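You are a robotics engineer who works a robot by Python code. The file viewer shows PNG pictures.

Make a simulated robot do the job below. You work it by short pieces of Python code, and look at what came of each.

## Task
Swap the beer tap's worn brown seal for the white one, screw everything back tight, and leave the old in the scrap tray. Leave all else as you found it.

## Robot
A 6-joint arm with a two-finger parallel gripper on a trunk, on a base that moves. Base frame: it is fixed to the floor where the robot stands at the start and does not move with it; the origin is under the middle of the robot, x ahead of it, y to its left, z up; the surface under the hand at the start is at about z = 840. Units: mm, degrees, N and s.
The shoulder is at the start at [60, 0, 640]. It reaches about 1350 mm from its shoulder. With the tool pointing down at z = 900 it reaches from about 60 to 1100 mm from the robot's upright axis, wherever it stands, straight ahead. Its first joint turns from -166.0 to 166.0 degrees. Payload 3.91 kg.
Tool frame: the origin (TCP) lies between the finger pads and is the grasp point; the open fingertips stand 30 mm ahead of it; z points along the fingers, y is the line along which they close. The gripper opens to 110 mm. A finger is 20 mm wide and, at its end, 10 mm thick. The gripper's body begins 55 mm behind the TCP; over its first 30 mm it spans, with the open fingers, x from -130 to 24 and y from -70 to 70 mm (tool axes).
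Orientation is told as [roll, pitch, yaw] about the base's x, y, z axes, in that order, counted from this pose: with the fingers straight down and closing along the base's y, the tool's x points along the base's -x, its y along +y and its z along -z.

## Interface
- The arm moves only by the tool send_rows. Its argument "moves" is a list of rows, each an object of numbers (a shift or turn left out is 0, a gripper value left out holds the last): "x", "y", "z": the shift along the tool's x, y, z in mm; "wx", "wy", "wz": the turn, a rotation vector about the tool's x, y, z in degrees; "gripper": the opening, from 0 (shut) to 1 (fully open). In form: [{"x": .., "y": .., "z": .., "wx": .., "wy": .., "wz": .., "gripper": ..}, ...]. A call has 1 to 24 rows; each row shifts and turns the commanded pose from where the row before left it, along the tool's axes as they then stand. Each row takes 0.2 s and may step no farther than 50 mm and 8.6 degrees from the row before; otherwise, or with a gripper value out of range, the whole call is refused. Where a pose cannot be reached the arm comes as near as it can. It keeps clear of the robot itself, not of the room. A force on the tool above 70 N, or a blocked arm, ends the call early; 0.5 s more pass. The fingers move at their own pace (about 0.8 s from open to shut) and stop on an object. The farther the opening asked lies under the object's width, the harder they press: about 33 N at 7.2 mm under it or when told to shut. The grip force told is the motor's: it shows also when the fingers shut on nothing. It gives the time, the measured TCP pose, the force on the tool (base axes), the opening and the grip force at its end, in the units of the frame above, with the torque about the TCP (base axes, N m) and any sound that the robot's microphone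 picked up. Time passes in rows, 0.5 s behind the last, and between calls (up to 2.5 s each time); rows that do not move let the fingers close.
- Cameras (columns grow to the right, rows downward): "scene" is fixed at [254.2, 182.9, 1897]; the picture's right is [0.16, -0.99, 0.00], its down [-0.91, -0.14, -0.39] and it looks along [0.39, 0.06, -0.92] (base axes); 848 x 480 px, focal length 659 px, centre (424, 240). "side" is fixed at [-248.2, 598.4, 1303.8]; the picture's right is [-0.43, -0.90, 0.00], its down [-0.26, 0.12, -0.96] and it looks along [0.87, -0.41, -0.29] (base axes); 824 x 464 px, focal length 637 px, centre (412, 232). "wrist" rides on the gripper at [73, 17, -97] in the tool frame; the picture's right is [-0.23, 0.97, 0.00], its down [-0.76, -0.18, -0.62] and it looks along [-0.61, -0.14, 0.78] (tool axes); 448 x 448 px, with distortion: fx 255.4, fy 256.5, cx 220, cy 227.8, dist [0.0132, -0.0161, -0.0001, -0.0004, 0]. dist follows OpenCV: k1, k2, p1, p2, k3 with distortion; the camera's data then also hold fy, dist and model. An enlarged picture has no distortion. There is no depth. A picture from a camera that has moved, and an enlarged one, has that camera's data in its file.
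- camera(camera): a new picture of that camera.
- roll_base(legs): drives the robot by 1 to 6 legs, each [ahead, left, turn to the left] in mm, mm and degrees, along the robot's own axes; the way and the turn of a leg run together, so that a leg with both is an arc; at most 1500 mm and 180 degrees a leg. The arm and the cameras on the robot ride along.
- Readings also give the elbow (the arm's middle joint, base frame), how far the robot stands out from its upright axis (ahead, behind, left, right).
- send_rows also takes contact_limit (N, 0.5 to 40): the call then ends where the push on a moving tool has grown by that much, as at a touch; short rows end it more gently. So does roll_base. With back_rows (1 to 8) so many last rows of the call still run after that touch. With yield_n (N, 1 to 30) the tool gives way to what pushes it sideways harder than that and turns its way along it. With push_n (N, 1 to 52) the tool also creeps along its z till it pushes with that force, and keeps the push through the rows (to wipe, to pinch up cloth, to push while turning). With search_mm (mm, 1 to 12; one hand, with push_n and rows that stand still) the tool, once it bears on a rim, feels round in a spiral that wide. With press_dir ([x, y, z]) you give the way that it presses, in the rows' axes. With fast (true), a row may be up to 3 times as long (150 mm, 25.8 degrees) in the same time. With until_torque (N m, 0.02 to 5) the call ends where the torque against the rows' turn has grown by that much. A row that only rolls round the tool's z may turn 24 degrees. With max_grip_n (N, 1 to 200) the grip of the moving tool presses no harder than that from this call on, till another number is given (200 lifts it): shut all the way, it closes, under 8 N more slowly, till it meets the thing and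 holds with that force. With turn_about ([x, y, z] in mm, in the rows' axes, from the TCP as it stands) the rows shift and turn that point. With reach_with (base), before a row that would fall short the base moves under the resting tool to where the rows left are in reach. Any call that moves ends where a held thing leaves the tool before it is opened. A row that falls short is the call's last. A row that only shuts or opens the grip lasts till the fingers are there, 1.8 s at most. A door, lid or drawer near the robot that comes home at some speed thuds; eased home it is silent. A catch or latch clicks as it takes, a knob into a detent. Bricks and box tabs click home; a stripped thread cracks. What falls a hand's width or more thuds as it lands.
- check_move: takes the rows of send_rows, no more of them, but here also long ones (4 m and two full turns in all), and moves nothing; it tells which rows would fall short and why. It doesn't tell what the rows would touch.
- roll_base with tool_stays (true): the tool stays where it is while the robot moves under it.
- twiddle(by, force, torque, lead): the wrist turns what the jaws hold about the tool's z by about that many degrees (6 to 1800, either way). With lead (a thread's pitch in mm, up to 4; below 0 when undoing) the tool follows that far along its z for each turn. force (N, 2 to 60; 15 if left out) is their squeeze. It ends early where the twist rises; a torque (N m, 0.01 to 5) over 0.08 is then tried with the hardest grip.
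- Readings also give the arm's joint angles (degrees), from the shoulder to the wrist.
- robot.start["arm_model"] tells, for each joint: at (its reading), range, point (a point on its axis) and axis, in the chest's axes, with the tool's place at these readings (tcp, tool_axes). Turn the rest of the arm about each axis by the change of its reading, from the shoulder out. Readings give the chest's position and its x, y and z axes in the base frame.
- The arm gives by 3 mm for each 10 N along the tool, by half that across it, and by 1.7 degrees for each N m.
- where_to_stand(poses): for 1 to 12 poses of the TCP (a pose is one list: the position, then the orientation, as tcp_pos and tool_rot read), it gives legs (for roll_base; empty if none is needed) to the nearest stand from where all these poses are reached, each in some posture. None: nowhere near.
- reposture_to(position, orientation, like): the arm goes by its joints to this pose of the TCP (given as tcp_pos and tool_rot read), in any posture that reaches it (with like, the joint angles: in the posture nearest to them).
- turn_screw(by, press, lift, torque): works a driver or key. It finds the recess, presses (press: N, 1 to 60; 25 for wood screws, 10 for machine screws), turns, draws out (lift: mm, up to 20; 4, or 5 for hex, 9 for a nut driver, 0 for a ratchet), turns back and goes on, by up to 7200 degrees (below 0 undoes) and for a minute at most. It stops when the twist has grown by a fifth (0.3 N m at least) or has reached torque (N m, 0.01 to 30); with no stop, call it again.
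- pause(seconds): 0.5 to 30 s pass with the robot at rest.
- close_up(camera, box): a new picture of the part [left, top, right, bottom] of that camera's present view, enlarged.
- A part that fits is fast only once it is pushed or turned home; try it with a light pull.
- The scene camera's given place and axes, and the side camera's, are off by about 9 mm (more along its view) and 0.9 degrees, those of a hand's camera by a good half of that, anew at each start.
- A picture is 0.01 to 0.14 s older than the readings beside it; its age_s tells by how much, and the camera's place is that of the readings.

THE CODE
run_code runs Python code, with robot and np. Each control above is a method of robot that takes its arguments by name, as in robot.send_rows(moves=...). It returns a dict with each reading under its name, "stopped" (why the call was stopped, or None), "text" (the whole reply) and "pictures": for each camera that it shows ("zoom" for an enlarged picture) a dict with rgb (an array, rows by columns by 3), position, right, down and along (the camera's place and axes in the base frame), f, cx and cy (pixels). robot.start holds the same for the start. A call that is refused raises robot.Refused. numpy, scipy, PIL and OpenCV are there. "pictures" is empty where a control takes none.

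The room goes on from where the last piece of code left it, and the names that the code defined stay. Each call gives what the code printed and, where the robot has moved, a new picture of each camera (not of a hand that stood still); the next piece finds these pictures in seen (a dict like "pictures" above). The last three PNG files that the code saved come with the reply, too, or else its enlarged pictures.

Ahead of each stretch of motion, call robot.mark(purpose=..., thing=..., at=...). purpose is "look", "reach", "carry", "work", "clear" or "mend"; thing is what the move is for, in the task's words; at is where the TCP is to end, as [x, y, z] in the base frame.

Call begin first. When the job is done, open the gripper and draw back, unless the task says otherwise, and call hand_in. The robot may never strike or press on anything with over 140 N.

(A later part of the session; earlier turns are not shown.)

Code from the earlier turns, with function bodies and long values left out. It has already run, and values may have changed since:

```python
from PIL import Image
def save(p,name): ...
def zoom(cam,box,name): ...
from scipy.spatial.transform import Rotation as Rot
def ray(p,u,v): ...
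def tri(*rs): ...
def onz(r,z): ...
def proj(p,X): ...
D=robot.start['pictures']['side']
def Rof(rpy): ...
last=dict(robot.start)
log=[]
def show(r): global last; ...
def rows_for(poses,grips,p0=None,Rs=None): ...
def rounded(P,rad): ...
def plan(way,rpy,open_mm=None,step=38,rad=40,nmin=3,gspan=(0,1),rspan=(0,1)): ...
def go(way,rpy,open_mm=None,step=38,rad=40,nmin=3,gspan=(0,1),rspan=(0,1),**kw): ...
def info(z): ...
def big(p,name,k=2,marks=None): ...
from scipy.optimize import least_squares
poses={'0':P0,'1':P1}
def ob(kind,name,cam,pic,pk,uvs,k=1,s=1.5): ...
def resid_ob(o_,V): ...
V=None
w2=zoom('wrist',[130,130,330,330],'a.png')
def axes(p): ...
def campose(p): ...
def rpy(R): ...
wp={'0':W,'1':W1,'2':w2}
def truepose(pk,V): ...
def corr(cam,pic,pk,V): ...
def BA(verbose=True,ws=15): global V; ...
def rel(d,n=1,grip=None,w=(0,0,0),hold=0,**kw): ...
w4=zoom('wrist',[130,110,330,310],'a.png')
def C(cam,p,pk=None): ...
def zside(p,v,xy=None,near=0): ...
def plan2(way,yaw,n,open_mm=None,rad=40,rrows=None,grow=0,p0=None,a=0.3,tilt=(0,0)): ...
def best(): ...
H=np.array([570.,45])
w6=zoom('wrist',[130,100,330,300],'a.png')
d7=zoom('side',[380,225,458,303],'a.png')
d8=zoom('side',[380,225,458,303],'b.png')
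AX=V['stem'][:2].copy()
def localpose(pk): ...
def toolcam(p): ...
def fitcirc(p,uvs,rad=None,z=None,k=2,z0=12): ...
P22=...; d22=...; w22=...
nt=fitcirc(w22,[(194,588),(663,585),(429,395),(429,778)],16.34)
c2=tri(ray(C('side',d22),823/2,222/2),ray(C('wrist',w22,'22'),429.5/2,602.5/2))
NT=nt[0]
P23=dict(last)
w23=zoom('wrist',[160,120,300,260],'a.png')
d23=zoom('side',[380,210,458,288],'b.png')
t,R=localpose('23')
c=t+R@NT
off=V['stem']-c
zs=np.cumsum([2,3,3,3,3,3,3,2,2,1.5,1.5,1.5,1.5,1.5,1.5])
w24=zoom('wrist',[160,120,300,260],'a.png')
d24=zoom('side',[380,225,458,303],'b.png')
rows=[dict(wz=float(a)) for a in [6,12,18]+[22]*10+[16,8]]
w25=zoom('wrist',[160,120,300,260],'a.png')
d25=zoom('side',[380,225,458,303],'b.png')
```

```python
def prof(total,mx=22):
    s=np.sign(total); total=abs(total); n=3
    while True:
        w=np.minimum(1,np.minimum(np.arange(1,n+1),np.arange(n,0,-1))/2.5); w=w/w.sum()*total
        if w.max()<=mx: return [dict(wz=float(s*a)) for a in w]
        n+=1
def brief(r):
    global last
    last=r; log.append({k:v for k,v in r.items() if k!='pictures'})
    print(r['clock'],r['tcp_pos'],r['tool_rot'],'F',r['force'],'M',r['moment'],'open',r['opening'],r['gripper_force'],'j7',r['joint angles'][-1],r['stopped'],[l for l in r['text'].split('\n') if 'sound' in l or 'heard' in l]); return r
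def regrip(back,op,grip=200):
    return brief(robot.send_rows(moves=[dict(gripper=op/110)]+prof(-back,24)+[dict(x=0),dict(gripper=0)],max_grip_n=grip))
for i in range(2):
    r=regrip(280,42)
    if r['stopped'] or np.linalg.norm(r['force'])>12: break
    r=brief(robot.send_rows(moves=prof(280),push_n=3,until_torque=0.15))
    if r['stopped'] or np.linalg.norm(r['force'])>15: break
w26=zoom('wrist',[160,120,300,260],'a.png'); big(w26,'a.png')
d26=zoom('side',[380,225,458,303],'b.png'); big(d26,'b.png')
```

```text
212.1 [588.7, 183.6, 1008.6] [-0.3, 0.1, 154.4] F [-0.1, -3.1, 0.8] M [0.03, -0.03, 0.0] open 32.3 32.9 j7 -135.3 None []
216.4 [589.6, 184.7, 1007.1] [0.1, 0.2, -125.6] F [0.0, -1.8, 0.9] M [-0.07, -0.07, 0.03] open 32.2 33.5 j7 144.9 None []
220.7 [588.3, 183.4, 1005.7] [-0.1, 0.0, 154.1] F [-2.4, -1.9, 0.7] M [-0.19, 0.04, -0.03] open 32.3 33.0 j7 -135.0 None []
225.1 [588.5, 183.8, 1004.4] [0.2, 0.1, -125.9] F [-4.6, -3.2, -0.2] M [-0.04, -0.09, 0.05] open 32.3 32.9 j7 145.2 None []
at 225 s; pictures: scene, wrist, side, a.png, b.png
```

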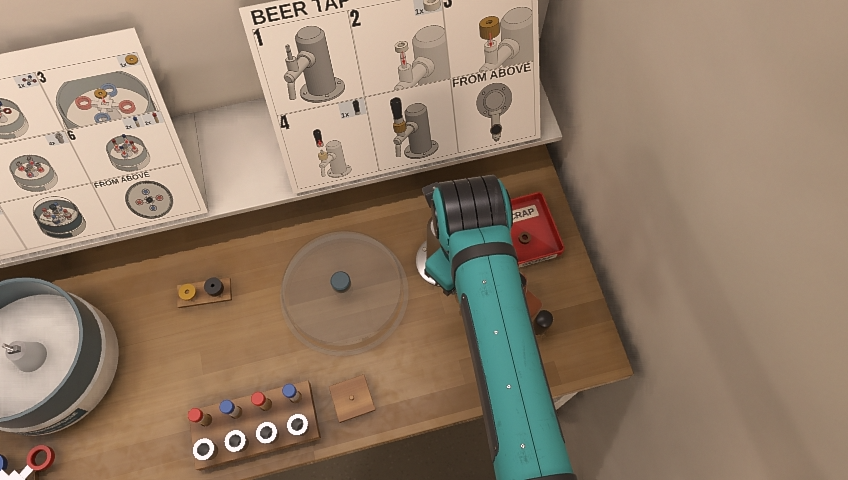

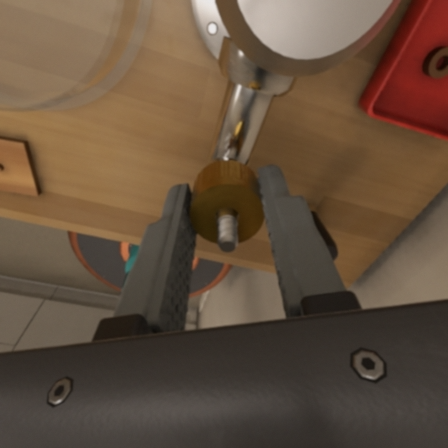

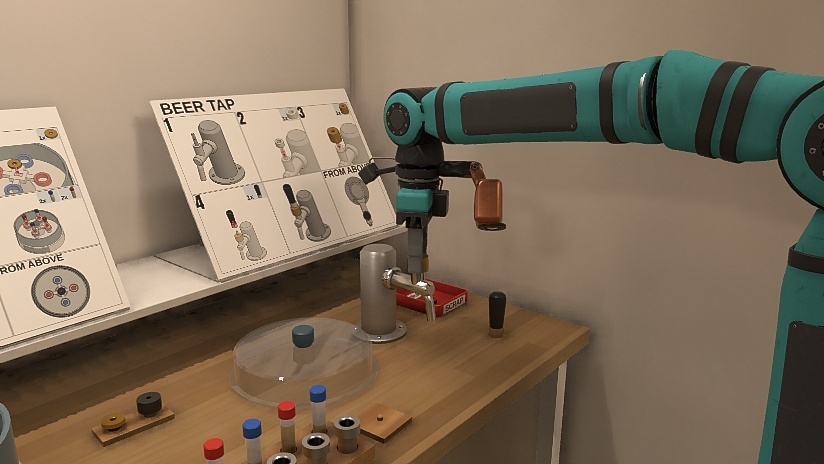

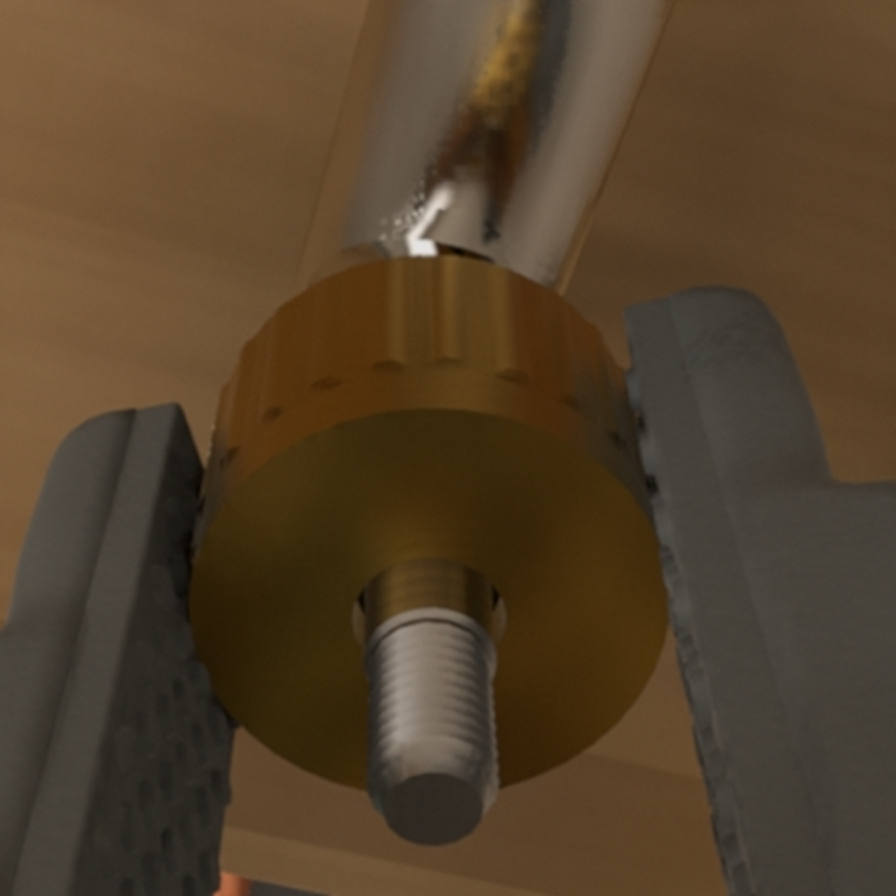

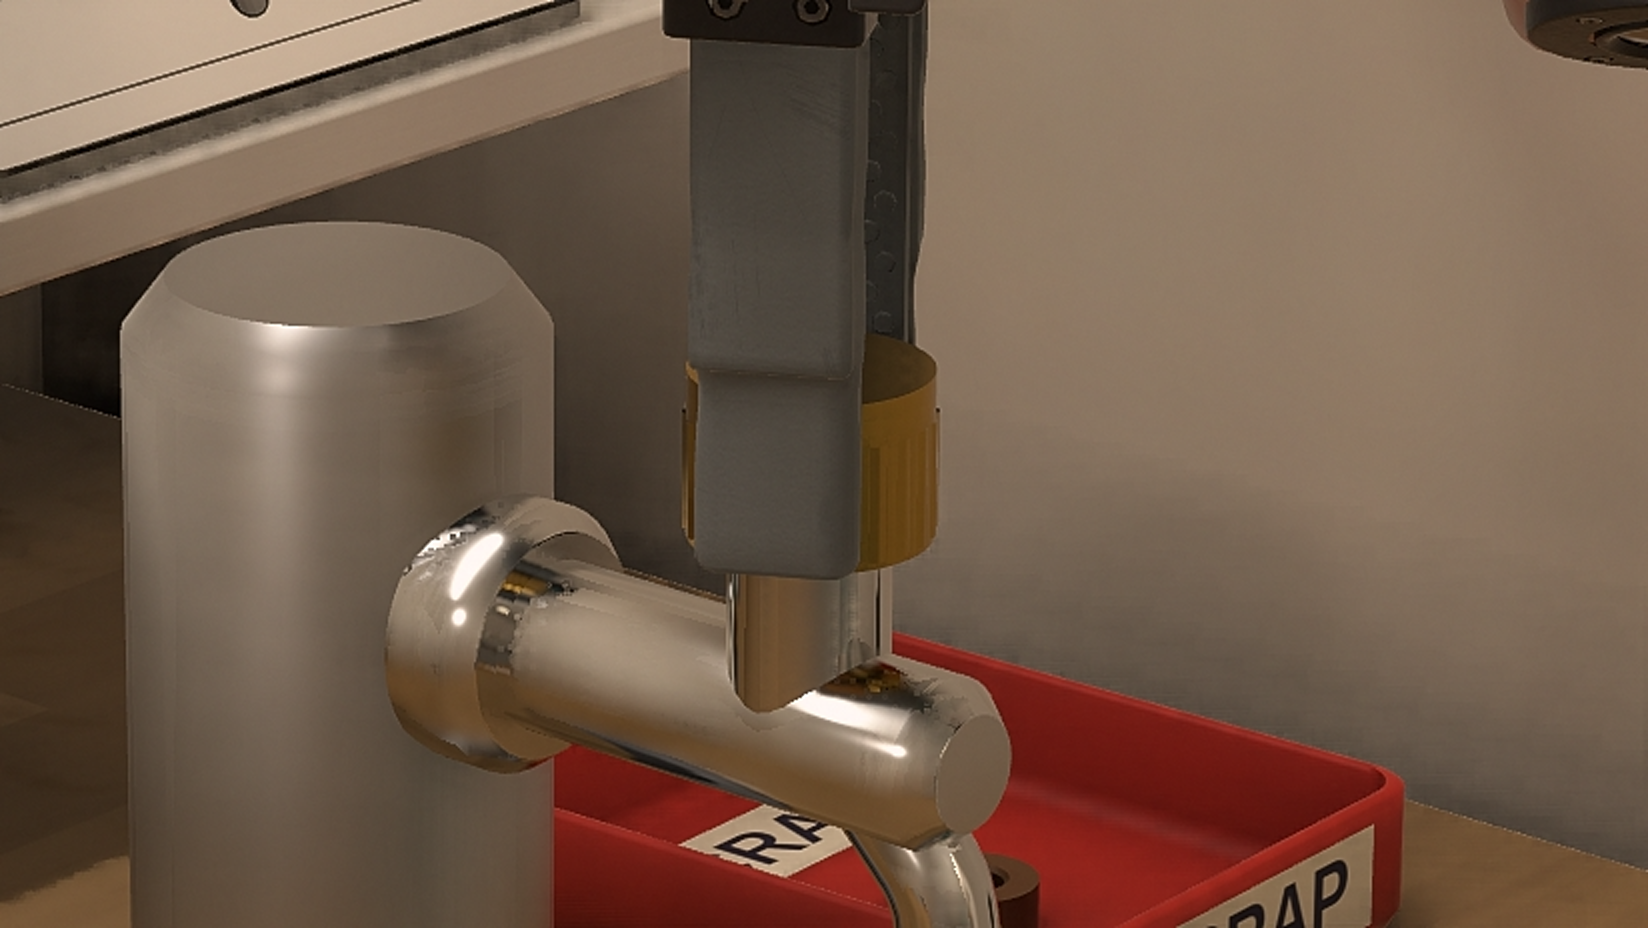

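```python
r=regrip(280,42)
rows=[dict(wz=float(a)) for a in [8,16,22,22,22,20,16,12]+[8]*16]
r=show(robot.send_rows(moves=rows,push_n=2,until_torque=0.12))
d27=zoom('side',[380,225,458,303],'b.png'); big(d27,'b.png')
w27=zoom('wrist',[160,120,300,260],'a.png'); big(w27,'a.png')
```

```text
230.2 [590.5, 182.6, 1003.6] [-0.3, 0.1, 154.2] F [-5.5, -2.3, 0.4] M [0.0, 0.02, 0.03] open 31.7 33.6 j7 -135.1 None []
clock: 235.6
tcp_pos: [589.5, 184.4, 1001.8]
tool_rot: [-0.1, 0.1, -87.9]
force: [-2.8, 0.4, 0.5]
moment: [-0.01, 0.1, -0.15]
opening: 31.7
gripper_force: 33.0
joint angles: [-19.3, -3.6, 0.0, 101.1, 0.0, 82.5, 107.2]
joints allow a turn about the tool's z of: [60.0, -270.0]
stopped in row 23: the torque grew by the amount asked; the commanded pose is now the measured one
at 236 s; pictures: scene, wrist, side, b.png, a.png
```

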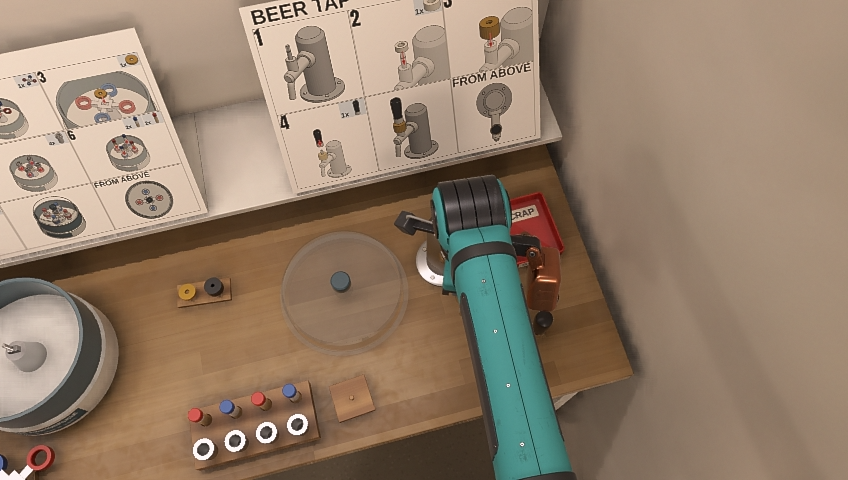

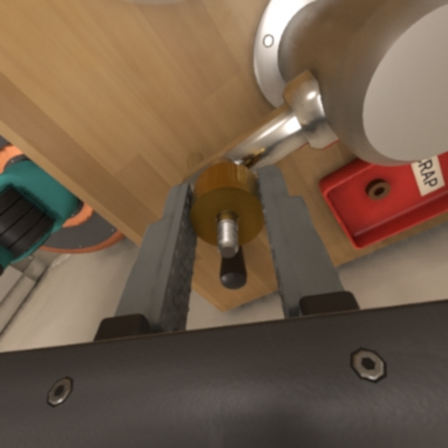

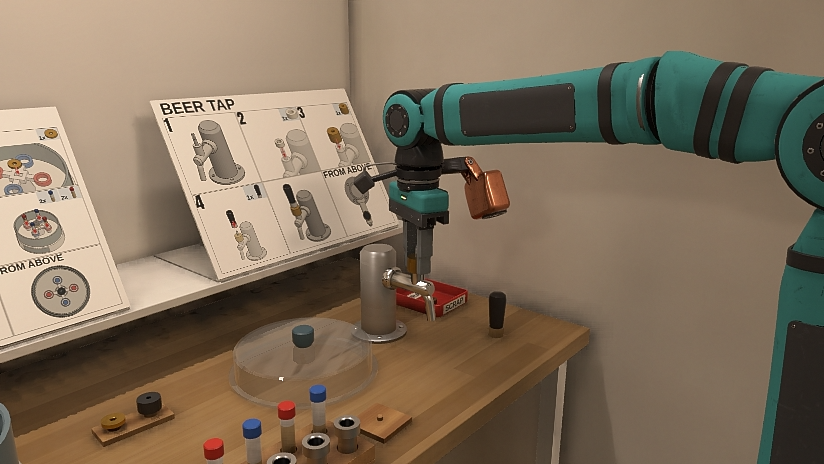

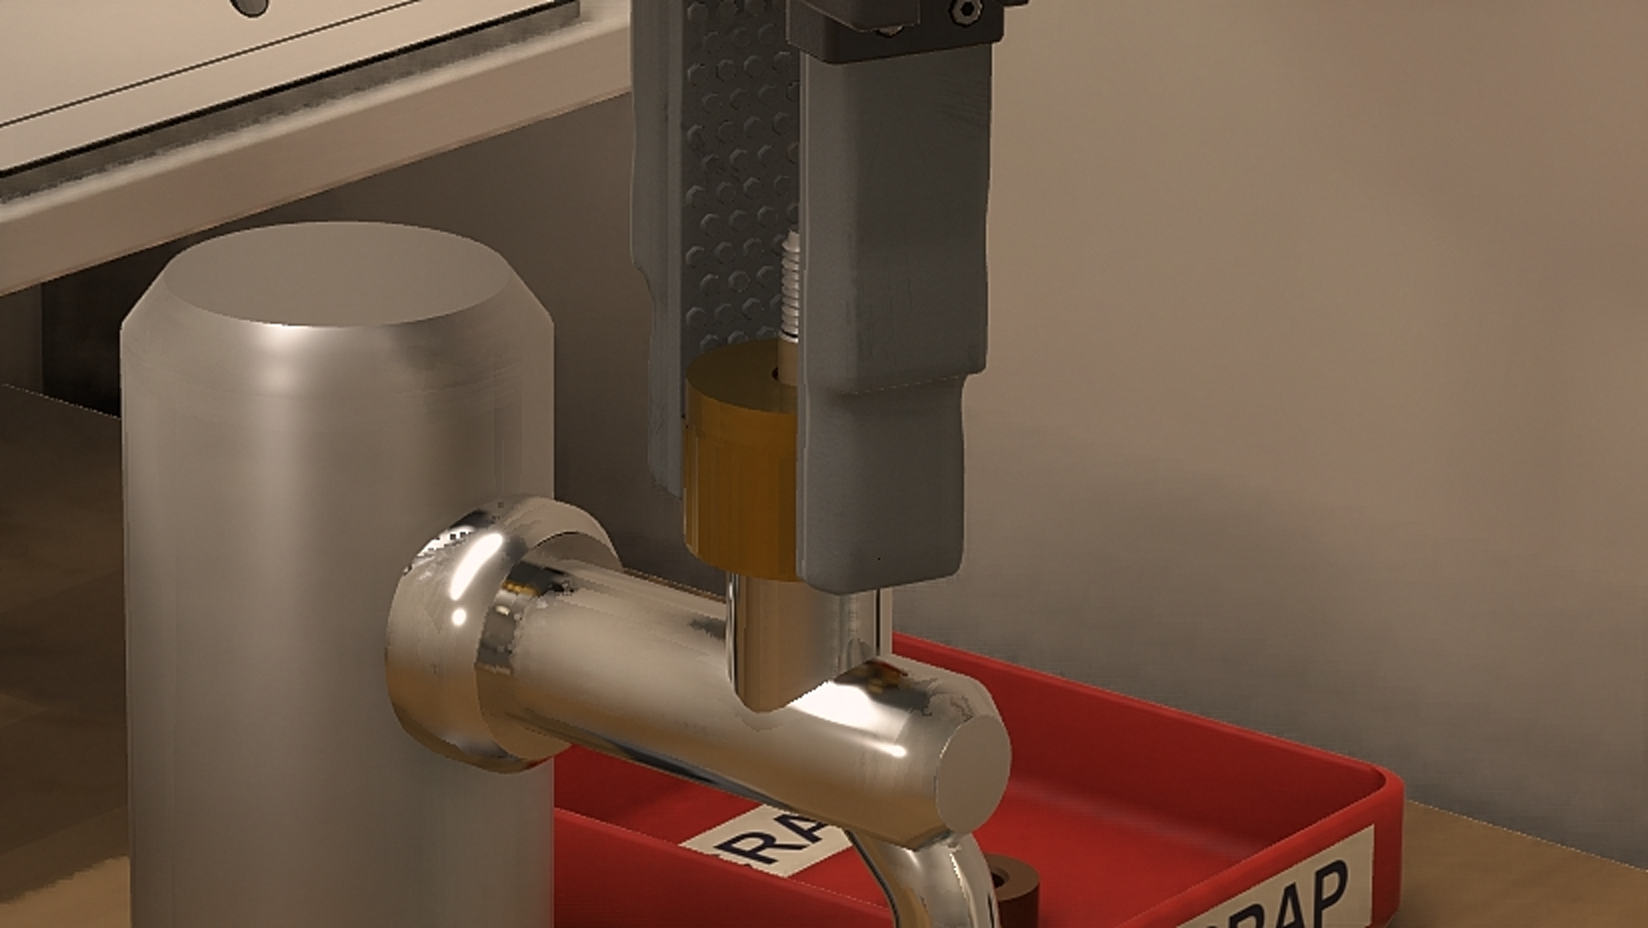

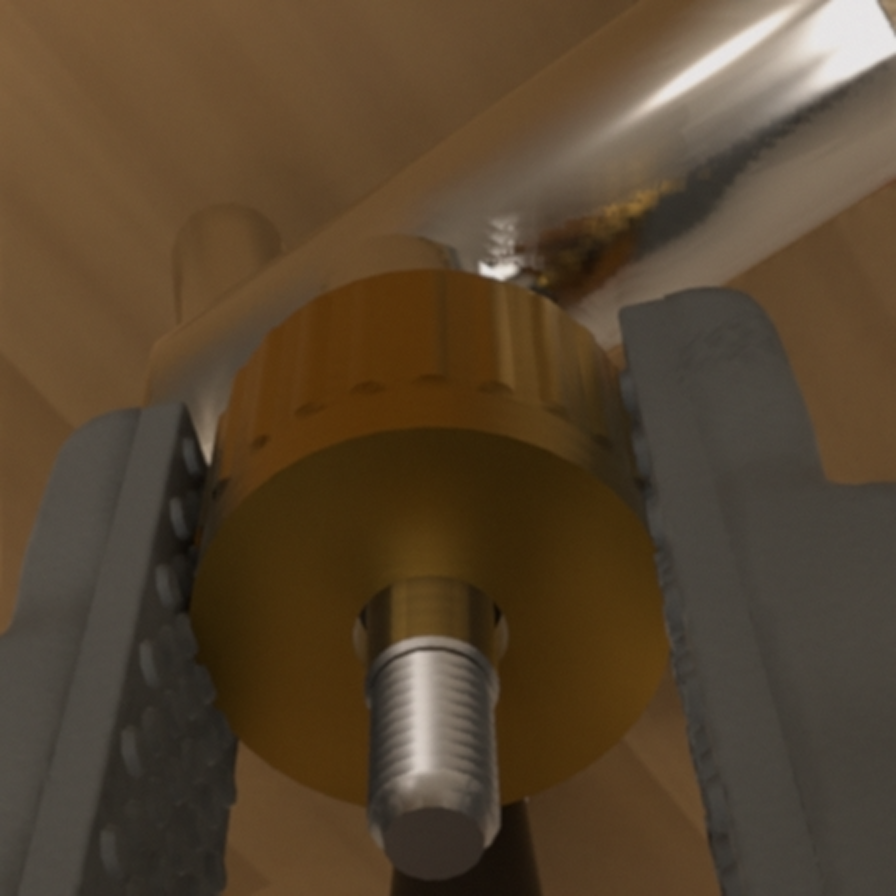

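```python
for i in range(6):
    r=brief(robot.send_rows(moves=[dict(wz=1.0),dict(wz=1.0)]))
    if r['moment'][2]>0.38 or r['stopped']: break
w28=zoom('wrist',[160,120,300,260],'a.png'); big(w28,'a.png')
```

```text
236.3 [589.5, 184.4, 1001.8] [-0.1, 0.0, -88.8] F [-1.5, 0.4, 0.5] M [0.16, -0.17, 0.16] open 31.7 32.8 j7 108.1 None []
237.1 [589.6, 184.4, 1001.8] [-0.1, 0.0, -91.0] F [-3.9, 2.5, 2.6] M [0.01, 0.08, 0.25] open 31.7 32.6 j7 110.3 None []
237.8 [589.6, 184.4, 1001.8] [0.0, 0.1, -92.8] F [-3.8, 2.3, 2.6] M [-0.09, -0.04, 0.27] open 31.7 32.8 j7 112.0 None []
238.7 [589.6, 184.4, 1001.8] [-0.1, 0.1, -94.8] F [-2.9, -0.5, 2.5] M [0.15, 0.45, 0.29] open 31.7 33.3 j7 114.1 None []
239.4 [589.7, 184.4, 1001.8] [-0.1, 0.0, -96.6] F [-0.5, -1.6, 0.5] M [-0.07, -0.07, 0.36] open 31.7 33.0 j7 115.9 None []
240.1 [589.7, 184.4, 1001.7] [-0.1, 0.0, -98.6] F [0.0, -2.7, -0.8] M [-0.07, -0.38, 0.36] open 31.7 33.0 j7 117.9 None []
at 240 s; pictures: scene, wrist, side, a.png
```

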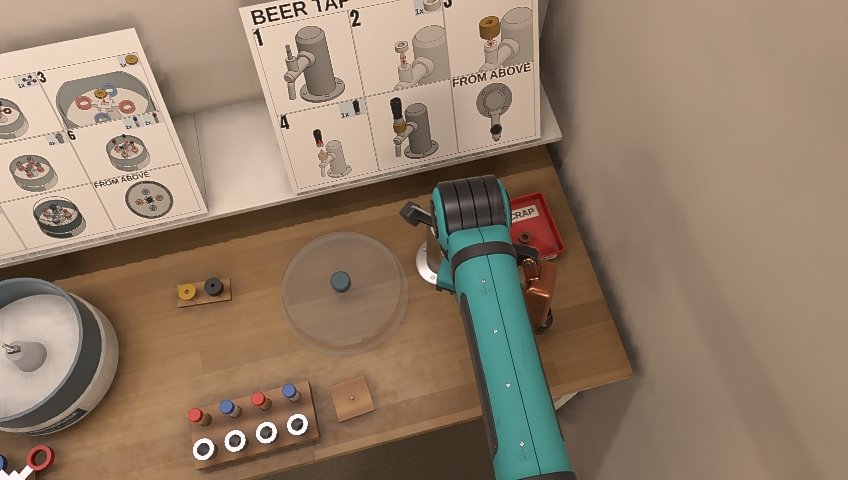

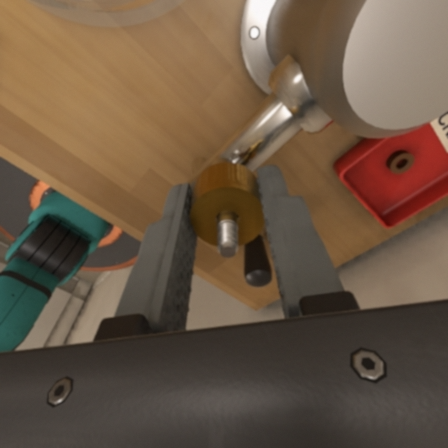

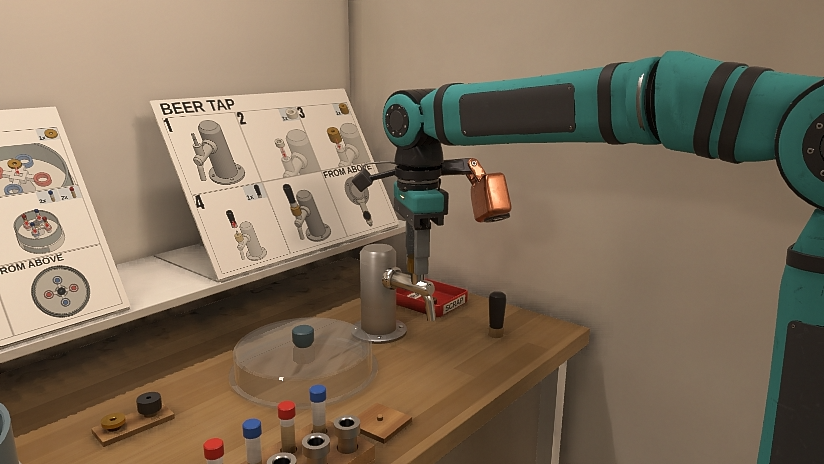

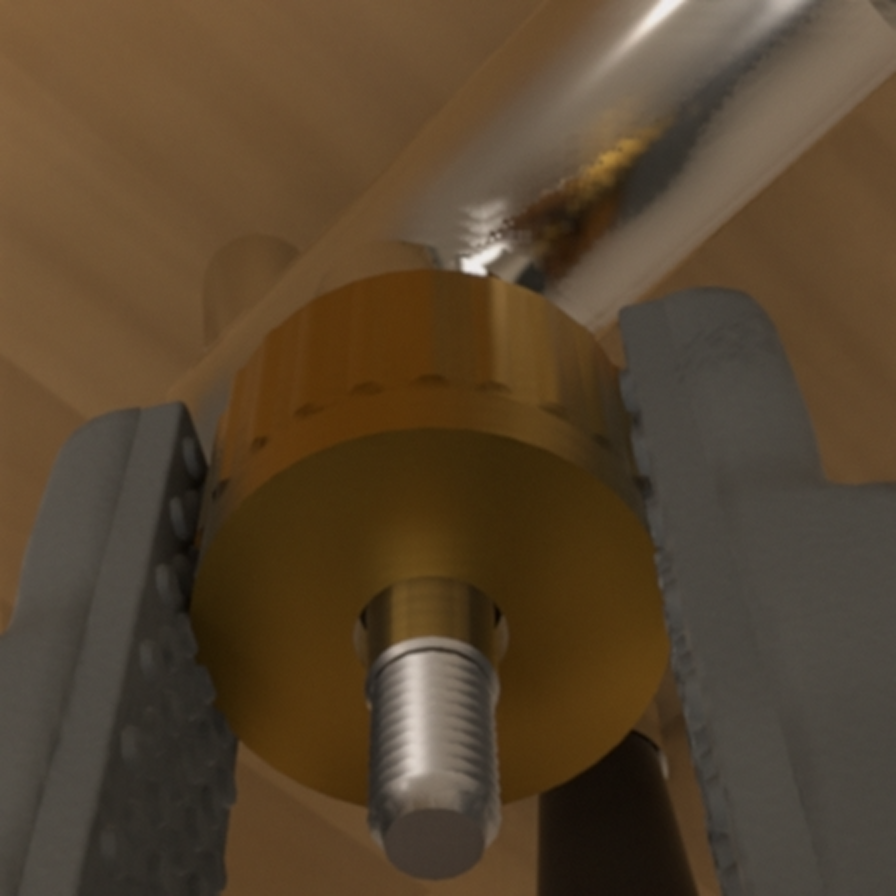

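```python
def sim(rows,p):
    R=Rof(last['tool_rot']); p=np.array(p,float); out=[]
    for q in rows:
        p=p+R@np.array([q.get(k,0) for k in 'xyz']); R=R@Rot.from_rotvec([q.get(k,0) for k in ('wx','wy','wz')],degrees=True).as_matrix(); out.append((p,R))
    return out
body=np.array([[-135,60,-55],[-135,-60,-55],[24,70,-55],[24,-70,-55],[105,45,-75],[105,-5,-75]],float)
def wallgap(rows,p): return min((((t+body@R.T)[:,:2]-[539,-122])@np.array([-0.405,0.914])).min() for t,R in sim(rows,p))
p=np.array([*AX,1001.8])
HX=np.array([570.9,43.9])
mk=lambda p:plan2([[p[0],p[1],1085],[*HX,1065],[*HX,905]],24,21,rad=35,rrows=(1,18),p0=p)
print('wall gap',wallgap(mk(p),p))
if wallgap(mk(p),p)>25:
    robot.mark(purpose='clear',thing='brass bonnet nut',at=[*p])
    r=brief(robot.send_rows(moves=[dict(gripper=44/110)]))
    p=(best()+p)/2
    robot.mark(purpose='reach',thing='black tap handle',at=[*HX,904])
    r=show(robot.send_rows(moves=mk(p)))
    P29=dict(last); print(best())
    w29=zoom('wrist',[130,100,330,300],'a.png'); big(w29,'a.png')
    u=proj(C('side',D),[*H,875]); d29=zoom('side',[u[0]-39,u[1]-39,u[0]+39,u[1]+39],'b.png')
    d29n=zoom('side',[380,225,458,303],'c.png')
    Image.fromarray(np.hstack([d7['rgb'][:,300:520],d29n['rgb'][:,300:520]])).resize((880,928),Image.BICUBIC).save('c.png')
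```

```text
wall gap 6.236450960896806
at 240 s; pictures: none, as the robot has not moved
```

```python
def plan3(way,yaw,steps,rw,p0,rad=35,open_mm=None):
    r0=np.array(last['tool_rot'],float)
    if r0[2]<-150: r0[2]+=360
    Cv=rounded([p0]+list(way),rad); s=np.r_[0,np.cumsum(np.linalg.norm(np.diff(Cv,axis=0),axis=1))]
    u=np.cumsum(steps)/np.sum(steps); ur=np.cumsum(rw)/np.sum(rw); assert len(u)==len(ur)
    r1=np.array([0,0,yaw],float)
    ps=[(np.array([np.interp(x*s[-1],s,Cv[:,k]) for k in range(3)]),Rof(r0+(r1-r0)*y)) for x,y in zip(u,ur)]
    return rows_for(ps,[None if open_mm is None else open_mm/110]*len(ps),p0=p0)
steps=[4,7,9,10,10,11,12,13,15,18,22,26,30,34,34,34,32,26,19,12,5]
rw=[.5]+[1]*14+[.6]+[0]*5
mk=lambda p:plan3([[p[0],p[1],1085],[*HX,1065],[*HX,905]],24,steps,rw,p)
print('wall gap',wallgap(mk(p),p))
if wallgap(mk(p),p)>25:
    robot.mark(purpose='clear',thing='brass bonnet nut',at=[*p])
    r=brief(robot.send_rows(moves=[dict(gripper=44/110)]))
    p=(best()+p)/2
    robot.mark(purpose='reach',thing='black tap handle',at=[*HX,904])
    r=show(robot.send_rows(moves=mk(p)))
    P29=dict(last); print(best())
    w29=zoom('wrist',[130,100,330,300],'a.png'); big(w29,'a.png')
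    u=proj(C('side',D),[*H,875]); d29=zoom('side',[u[0]-39,u[1]-39,u[0]+39,u[1]+39],'b.png')
    d29n=zoom('side',[380,225,458,303],'c.png')
    Image.fromarray(np.hstack([d7['rgb'][:,300:520],d29n['rgb'][:,300:520]])).resize((880,928),Image.BICUBIC).save('c.png')
```

```text
wall gap 56.21955013704436
240.7 [589.7, 184.9, 1003.6] [-0.2, -0.1, -99.2] F [-0.9, -0.4, -0.4] M [-0.01, 0.0, 0.02] open 43.4 0.1 j7 118.5 None []
clock: 245.4
tcp_pos: [572.4, 42.5, 905.3]
tool_rot: [0.1, -0.1, 24.0]
force: [-0.3, -0.4, -0.5]
moment: [-0.03, 0.02, -0.01]
opening: 43.4
gripper_force: 0.0
joint angles: [-4.7, -6.9, 0.0, 114.6, 0.3, 72.1, -19.3]
joints allow a turn about the tool's z of: [190.0, -150.0]
[571.33  42.58 904.76]
at 245 s; pictures: scene, wrist, side, a.png, b.png, c.png
```

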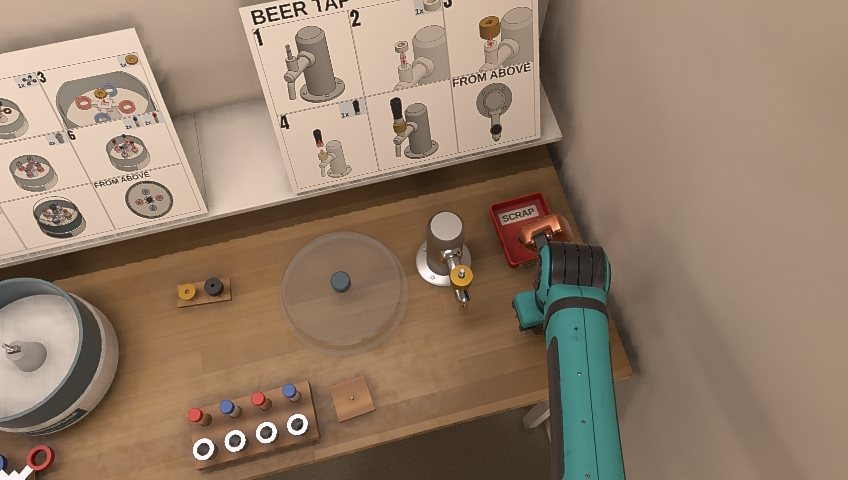

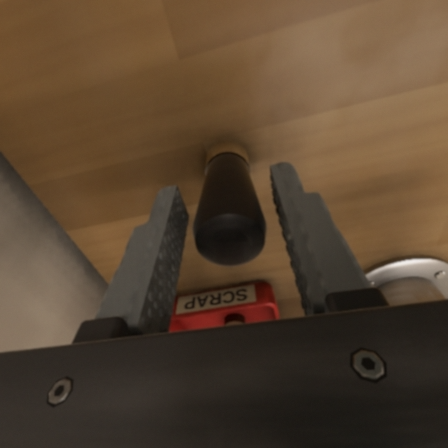

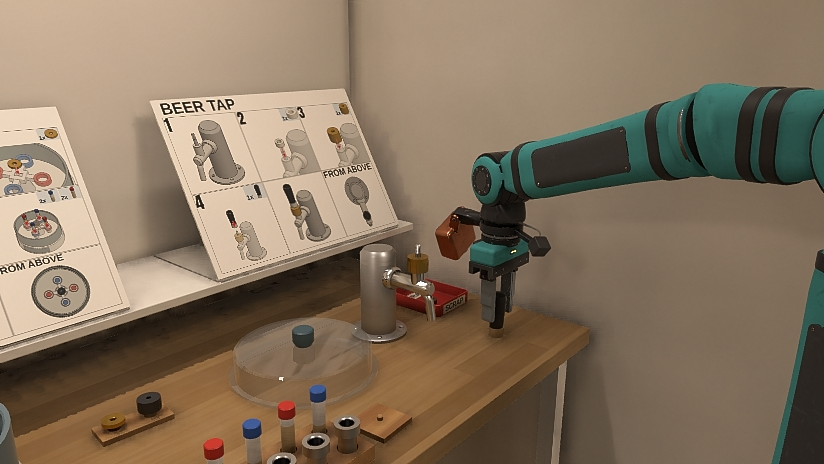

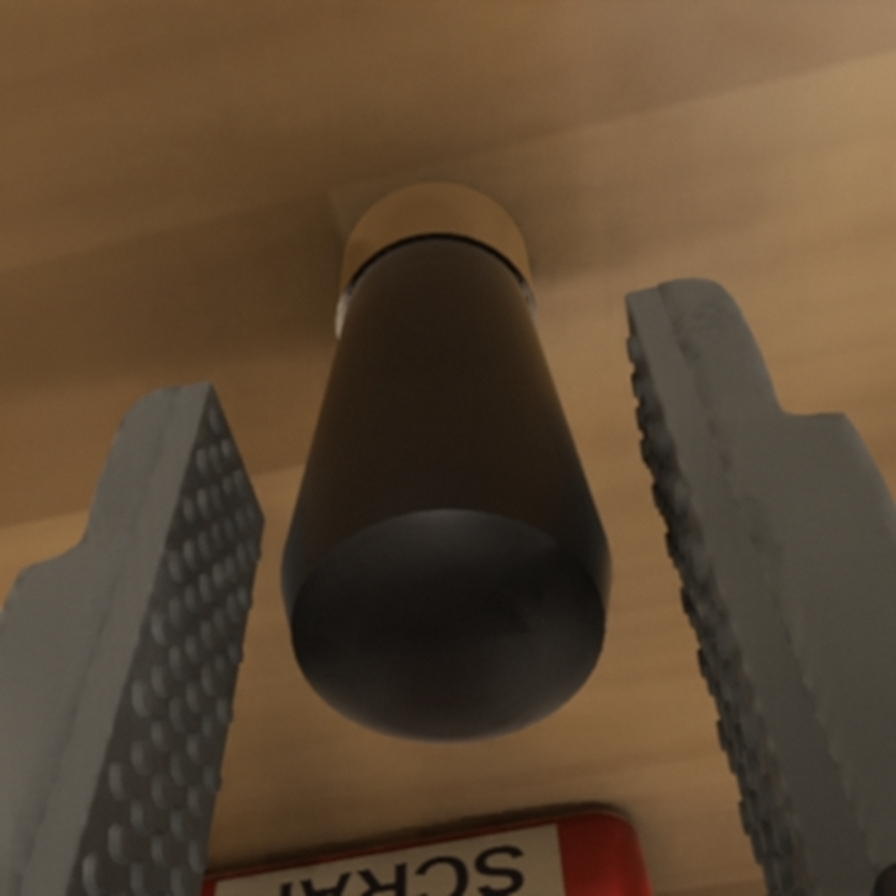

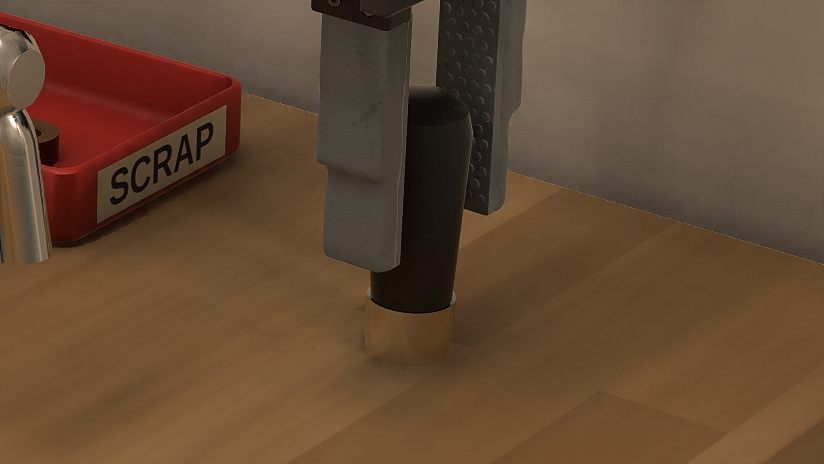

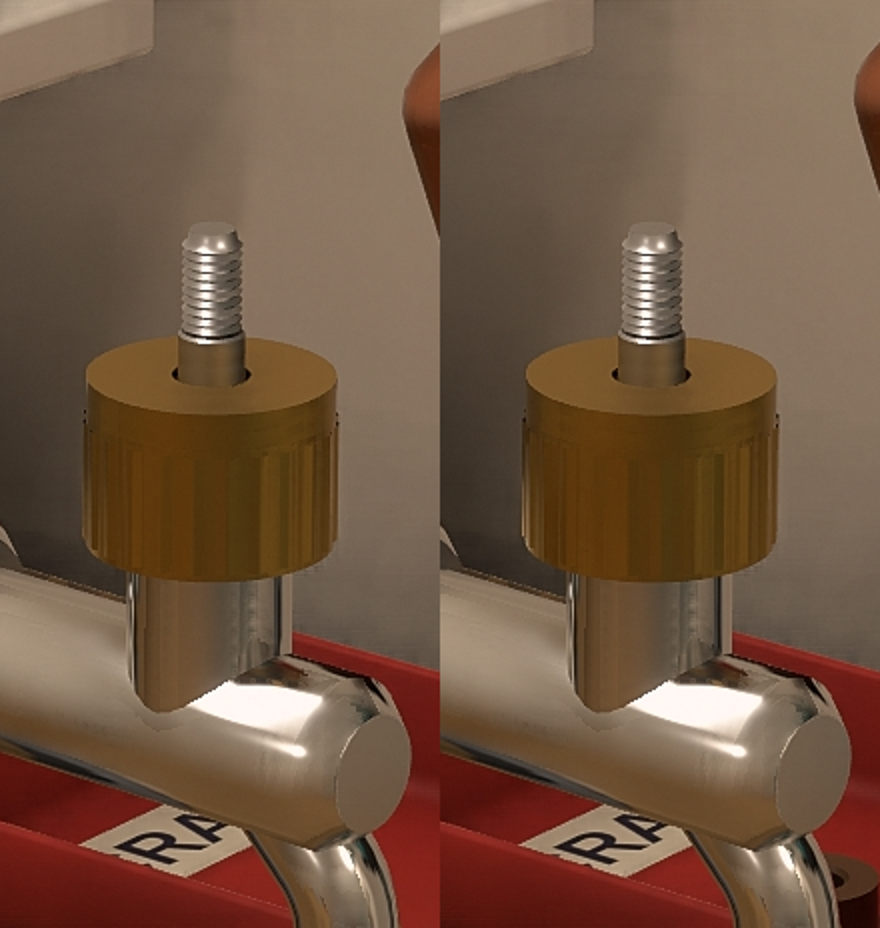

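```python
def edge(p,u0,u1,v0,v1):
    im=p['rgb'].astype(float); s=(im[...,0]-im[...,2])/(im.sum(2)+1)
    col=s[v0:v1,u0:u1].mean(1); a,b=col[:2].mean(),col[-2:].mean(); return v0+((col-b)/(a-b)).sum()
for z in (d7,d8,d29n): print([round(edge(z,*b),2) for b in ((385,430,283,297),(365,383,163,181),(428,446,163,181))])
hc=fitcirc(w29,[(291,622),(605,618),(447,509),(448,742)],13.37,z0=-9); print(hc)
print('earlier',fitcirc(w6,[(278,630),(593,625),(434,516),(436,749)],13.37,z0=-9))
print('earlier w2',fitcirc(w2,[(277,525),(590,520),(435,416),(435,641)],13.37,z0=-9))
t,R=truepose('2',V);print(R.T@(V['hcone'][:3]-t))
q=toolcam(w29); print('foot',onz(ray(q,436/2,181/2),hc[0][2]+73.2))
```

```text
[np.float64(290.55), np.float64(170.2), np.float64(170.7)]
[np.float64(290.49), np.float64(170.18), np.float64(170.91)]
[np.float64(290.69), np.float64(170.34), np.float64(170.8)]
(array([ 0.75,  1.15, -7.93]), np.float64(0.038))
earlier (array([ 0.81,  0.07, -8.63]), np.float64(0.024))
earlier w2 (array([-1.64, -0.64, -9.55]), np.float64(0.078))
[-1.44 -0.61 -9.88]
foot [12.9   3.75 65.27]
at 245 s; pictures: none, as the robot has not moved
```

```python
r=show(robot.send_rows(moves=[dict(x=0.85,y=1.15,z=1.0),dict(x=0),dict(gripper=0)],max_grip_n=30))
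w30=zoom('wrist',[130,100,330,300],'c.png'); big(w30,'c.png')
p=best(); print(p)
if abs(r['opening']-28.4)<1.2:
    steps=[6,15,24,28,28,26,24,22,20,20,20,20,20,20,20,20,18,14,10,7,4]
    rw=[0,0,0,.5]+[1]*15+[.6,0]
    rows=plan3([[p[0],p[1],1112],[*AX,1120],[*AX,1083]],154,steps,rw,p,rad=50)
    print('wall gap',wallgap(rows,p))
    robot.mark(purpose='carry',thing='black tap handle onto the stem',at=[*AX,1069])
    r=show(robot.send_rows(moves=rows))
    P31=dict(last); print(best())
    w31=zoom('wrist',[130,100,330,300],'a.png'); big(w31,'a.png')
    d31=zoom('side',[380,190,458,268],'b.png'); big(d31,'b.png')
```

```text
clock: 246.3
tcp_pos: [570.1, 43.3, 904.8]
tool_rot: [0.1, 0.0, 24.0]
force: [-0.3, -0.4, 0.8]
mean force: [-0.06, -0.02, 0.06]
moment: [0.03, 0.02, 0.02]
opening: 28.3
gripper_force: 32.8
joint angles: [-4.9, -7.0, 0.0, 114.7, 0.3, 72.1, -19.2]
joints allow a turn about the tool's z of: [190.0, -150.0]
[569.46  43.69 904.71]
wall gap 60.687099293944165
clock: 251.0
tcp_pos: [589.4, 186.0, 1082.5]
tool_rot: [0.0, 0.0, 153.8]
force: [0.5, 0.4, -1.5]
moment: [-0.02, -0.01, 0.01]
opening: 28.2
gripper_force: 32.9
joint angles: [-19.3, -3.5, 0.0, 92.6, 0.0, 90.7, -134.5]
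joints allow a turn about the tool's z of: [300.0, -30.0]
[ 588.8   184.86 1082.03]
at 251 s; pictures: scene, wrist, side, c.png, a.png, b.png
```

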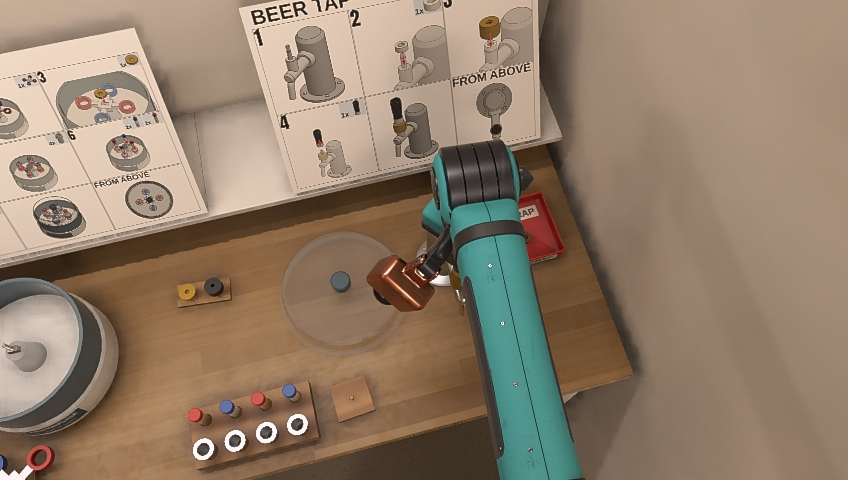

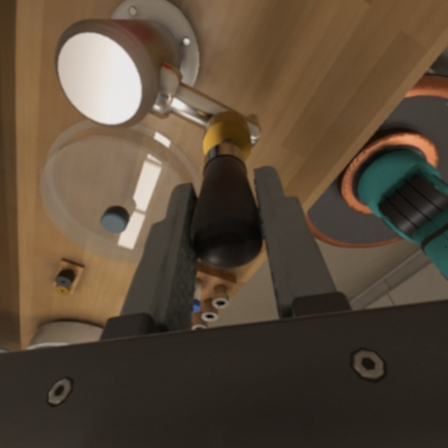

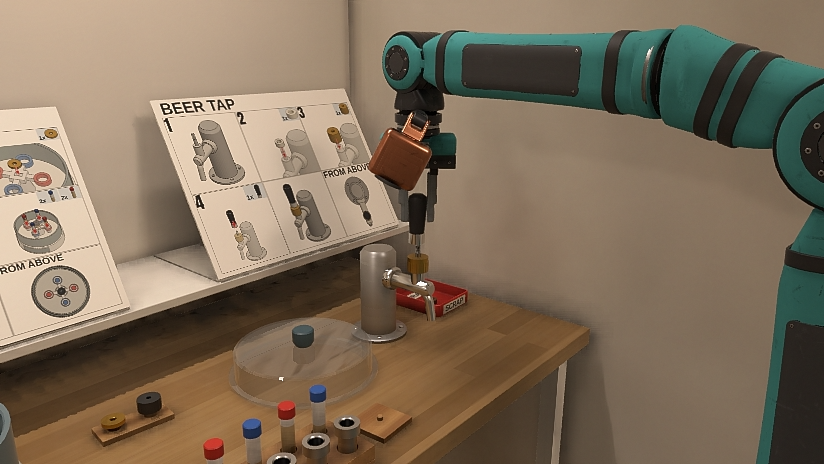

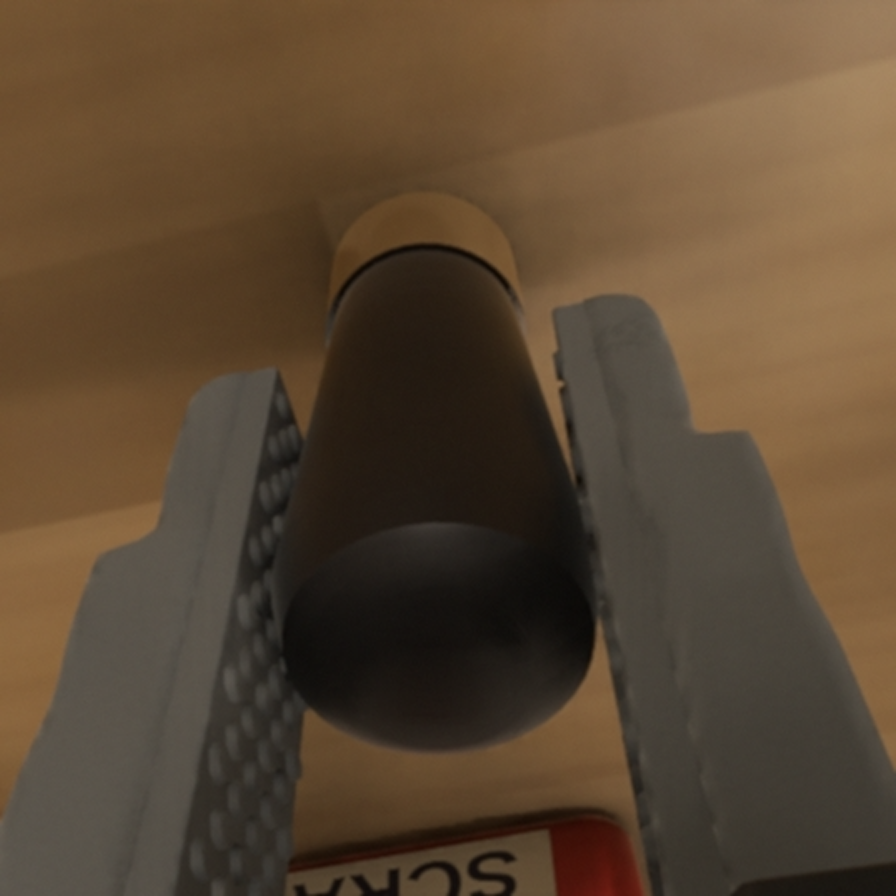

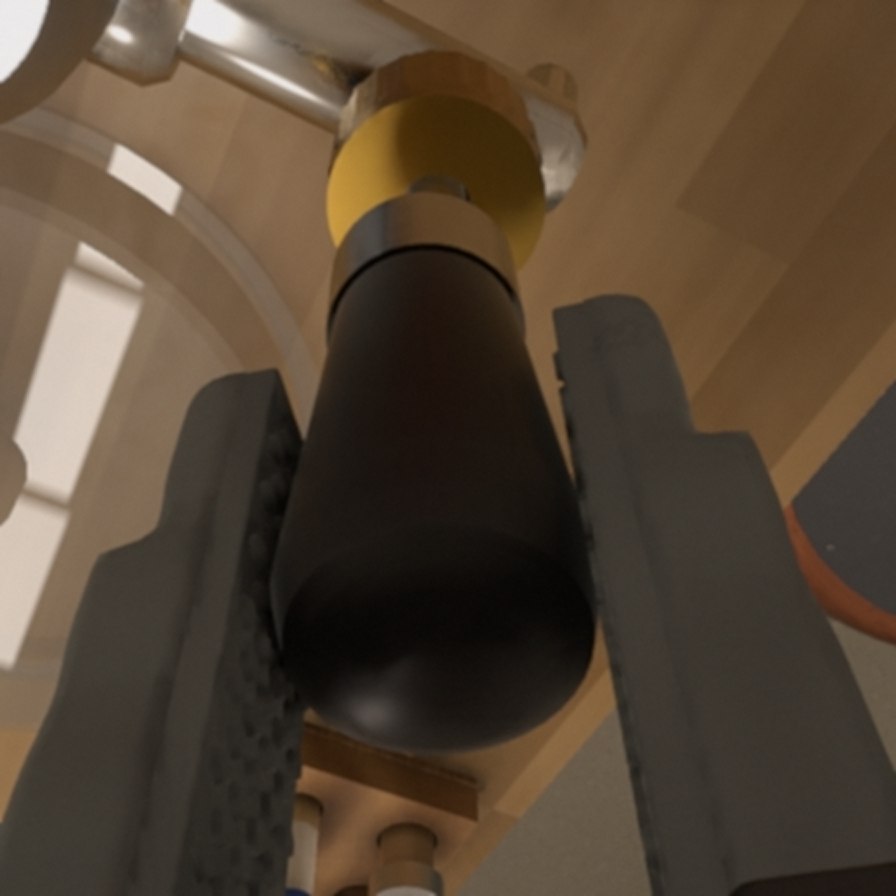

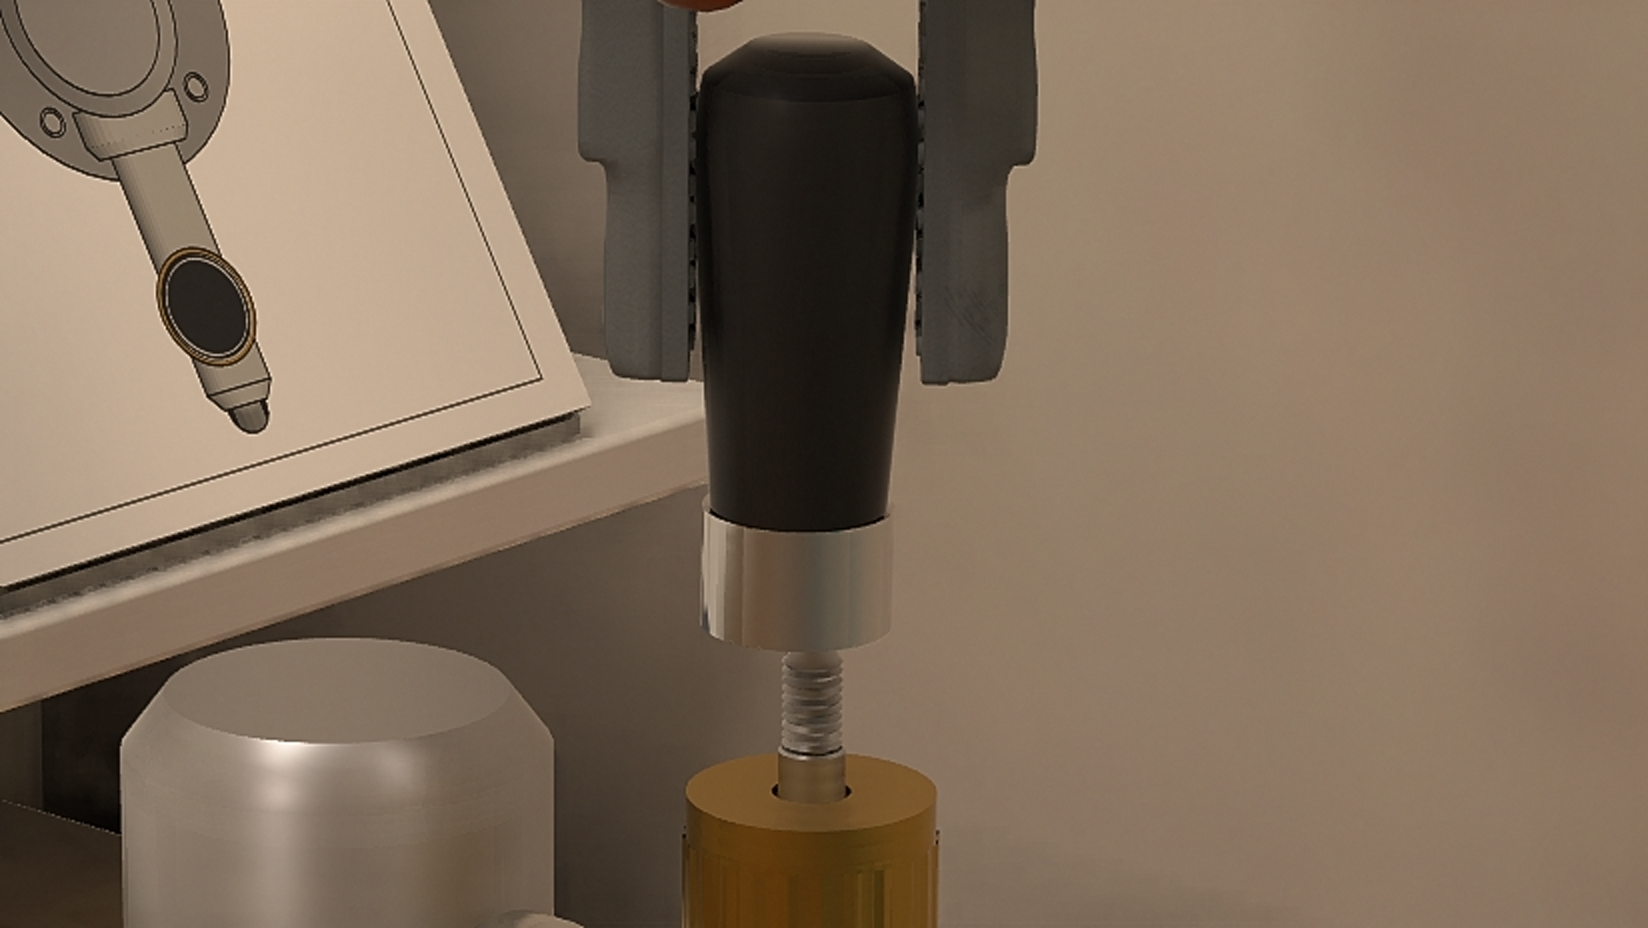

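```python
poses['31']=P31; wp['31']=w31
ob('circ','nuttop','wrist',w31,'31',[(327,200),(545,198),(436,96),(337,245),(522,266)],2,1)
ob('fin',(-1,-1),'side',d31,'31',(687,382),2);ob('fin',(-1,1),'side',d31,'31',(921,385),2)
t,R=localpose('31')
# reference: the handle on the stem in pose 2 (foot's near edge in the wrist view)
q=C('wrist',w2,'2'); e=onz(ray(q,427/2,76/2),999.6); print('ref radius',np.linalg.norm(e[:2]-AX))
q=C('wrist',w4,'4'); e=onz(ray(q,432/2,151/2),1003.45); print('ref radius',np.linalg.norm(e[:2]-AX))
qw=C('wrist',w31,'31'); qd=C('side',d31)
def f(x):
    res=[np.linalg.norm(onz(ray(qw,u/2,v/2),x[2])[:2]-x[:2])-12.0 for u,v in [(423,192)]]
    res.append((proj(qd,x)[0]-795.5/2)/3.9)
    e=x[:2]-qd['position'][:2]; e/=np.linalg.norm(e)
    res.append((proj(qd,[*(x[:2]-12*e),x[2]])[1]-650/2)/3.9)
    return res
foot=least_squares(f,[588,185,1017]).x; print('foot',foot,'in tool',R.T@(foot-t),'offset',V['stem']-foot)
hc=fitcirc(w30,[(283,635),(595,630),(437,522),(440,752)],13.37,z0=-9); print(hc)
```

```text
true [ 588.57  185.12 1081.87] [ -0.05   0.02 153.79] cost 2.572347771526585
ref radius 11.817475911238434
ref radius 12.179389899479393
foot [ 589.28  185.89 1016.79] in tool [ 0.28 -0.95 65.08] offset [-0.7  -2.15 -3.05]
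(array([-0.16,  0.17, -8.15]), np.float64(0.023))
at 251 s; pictures: none, as the robot has not moved
```

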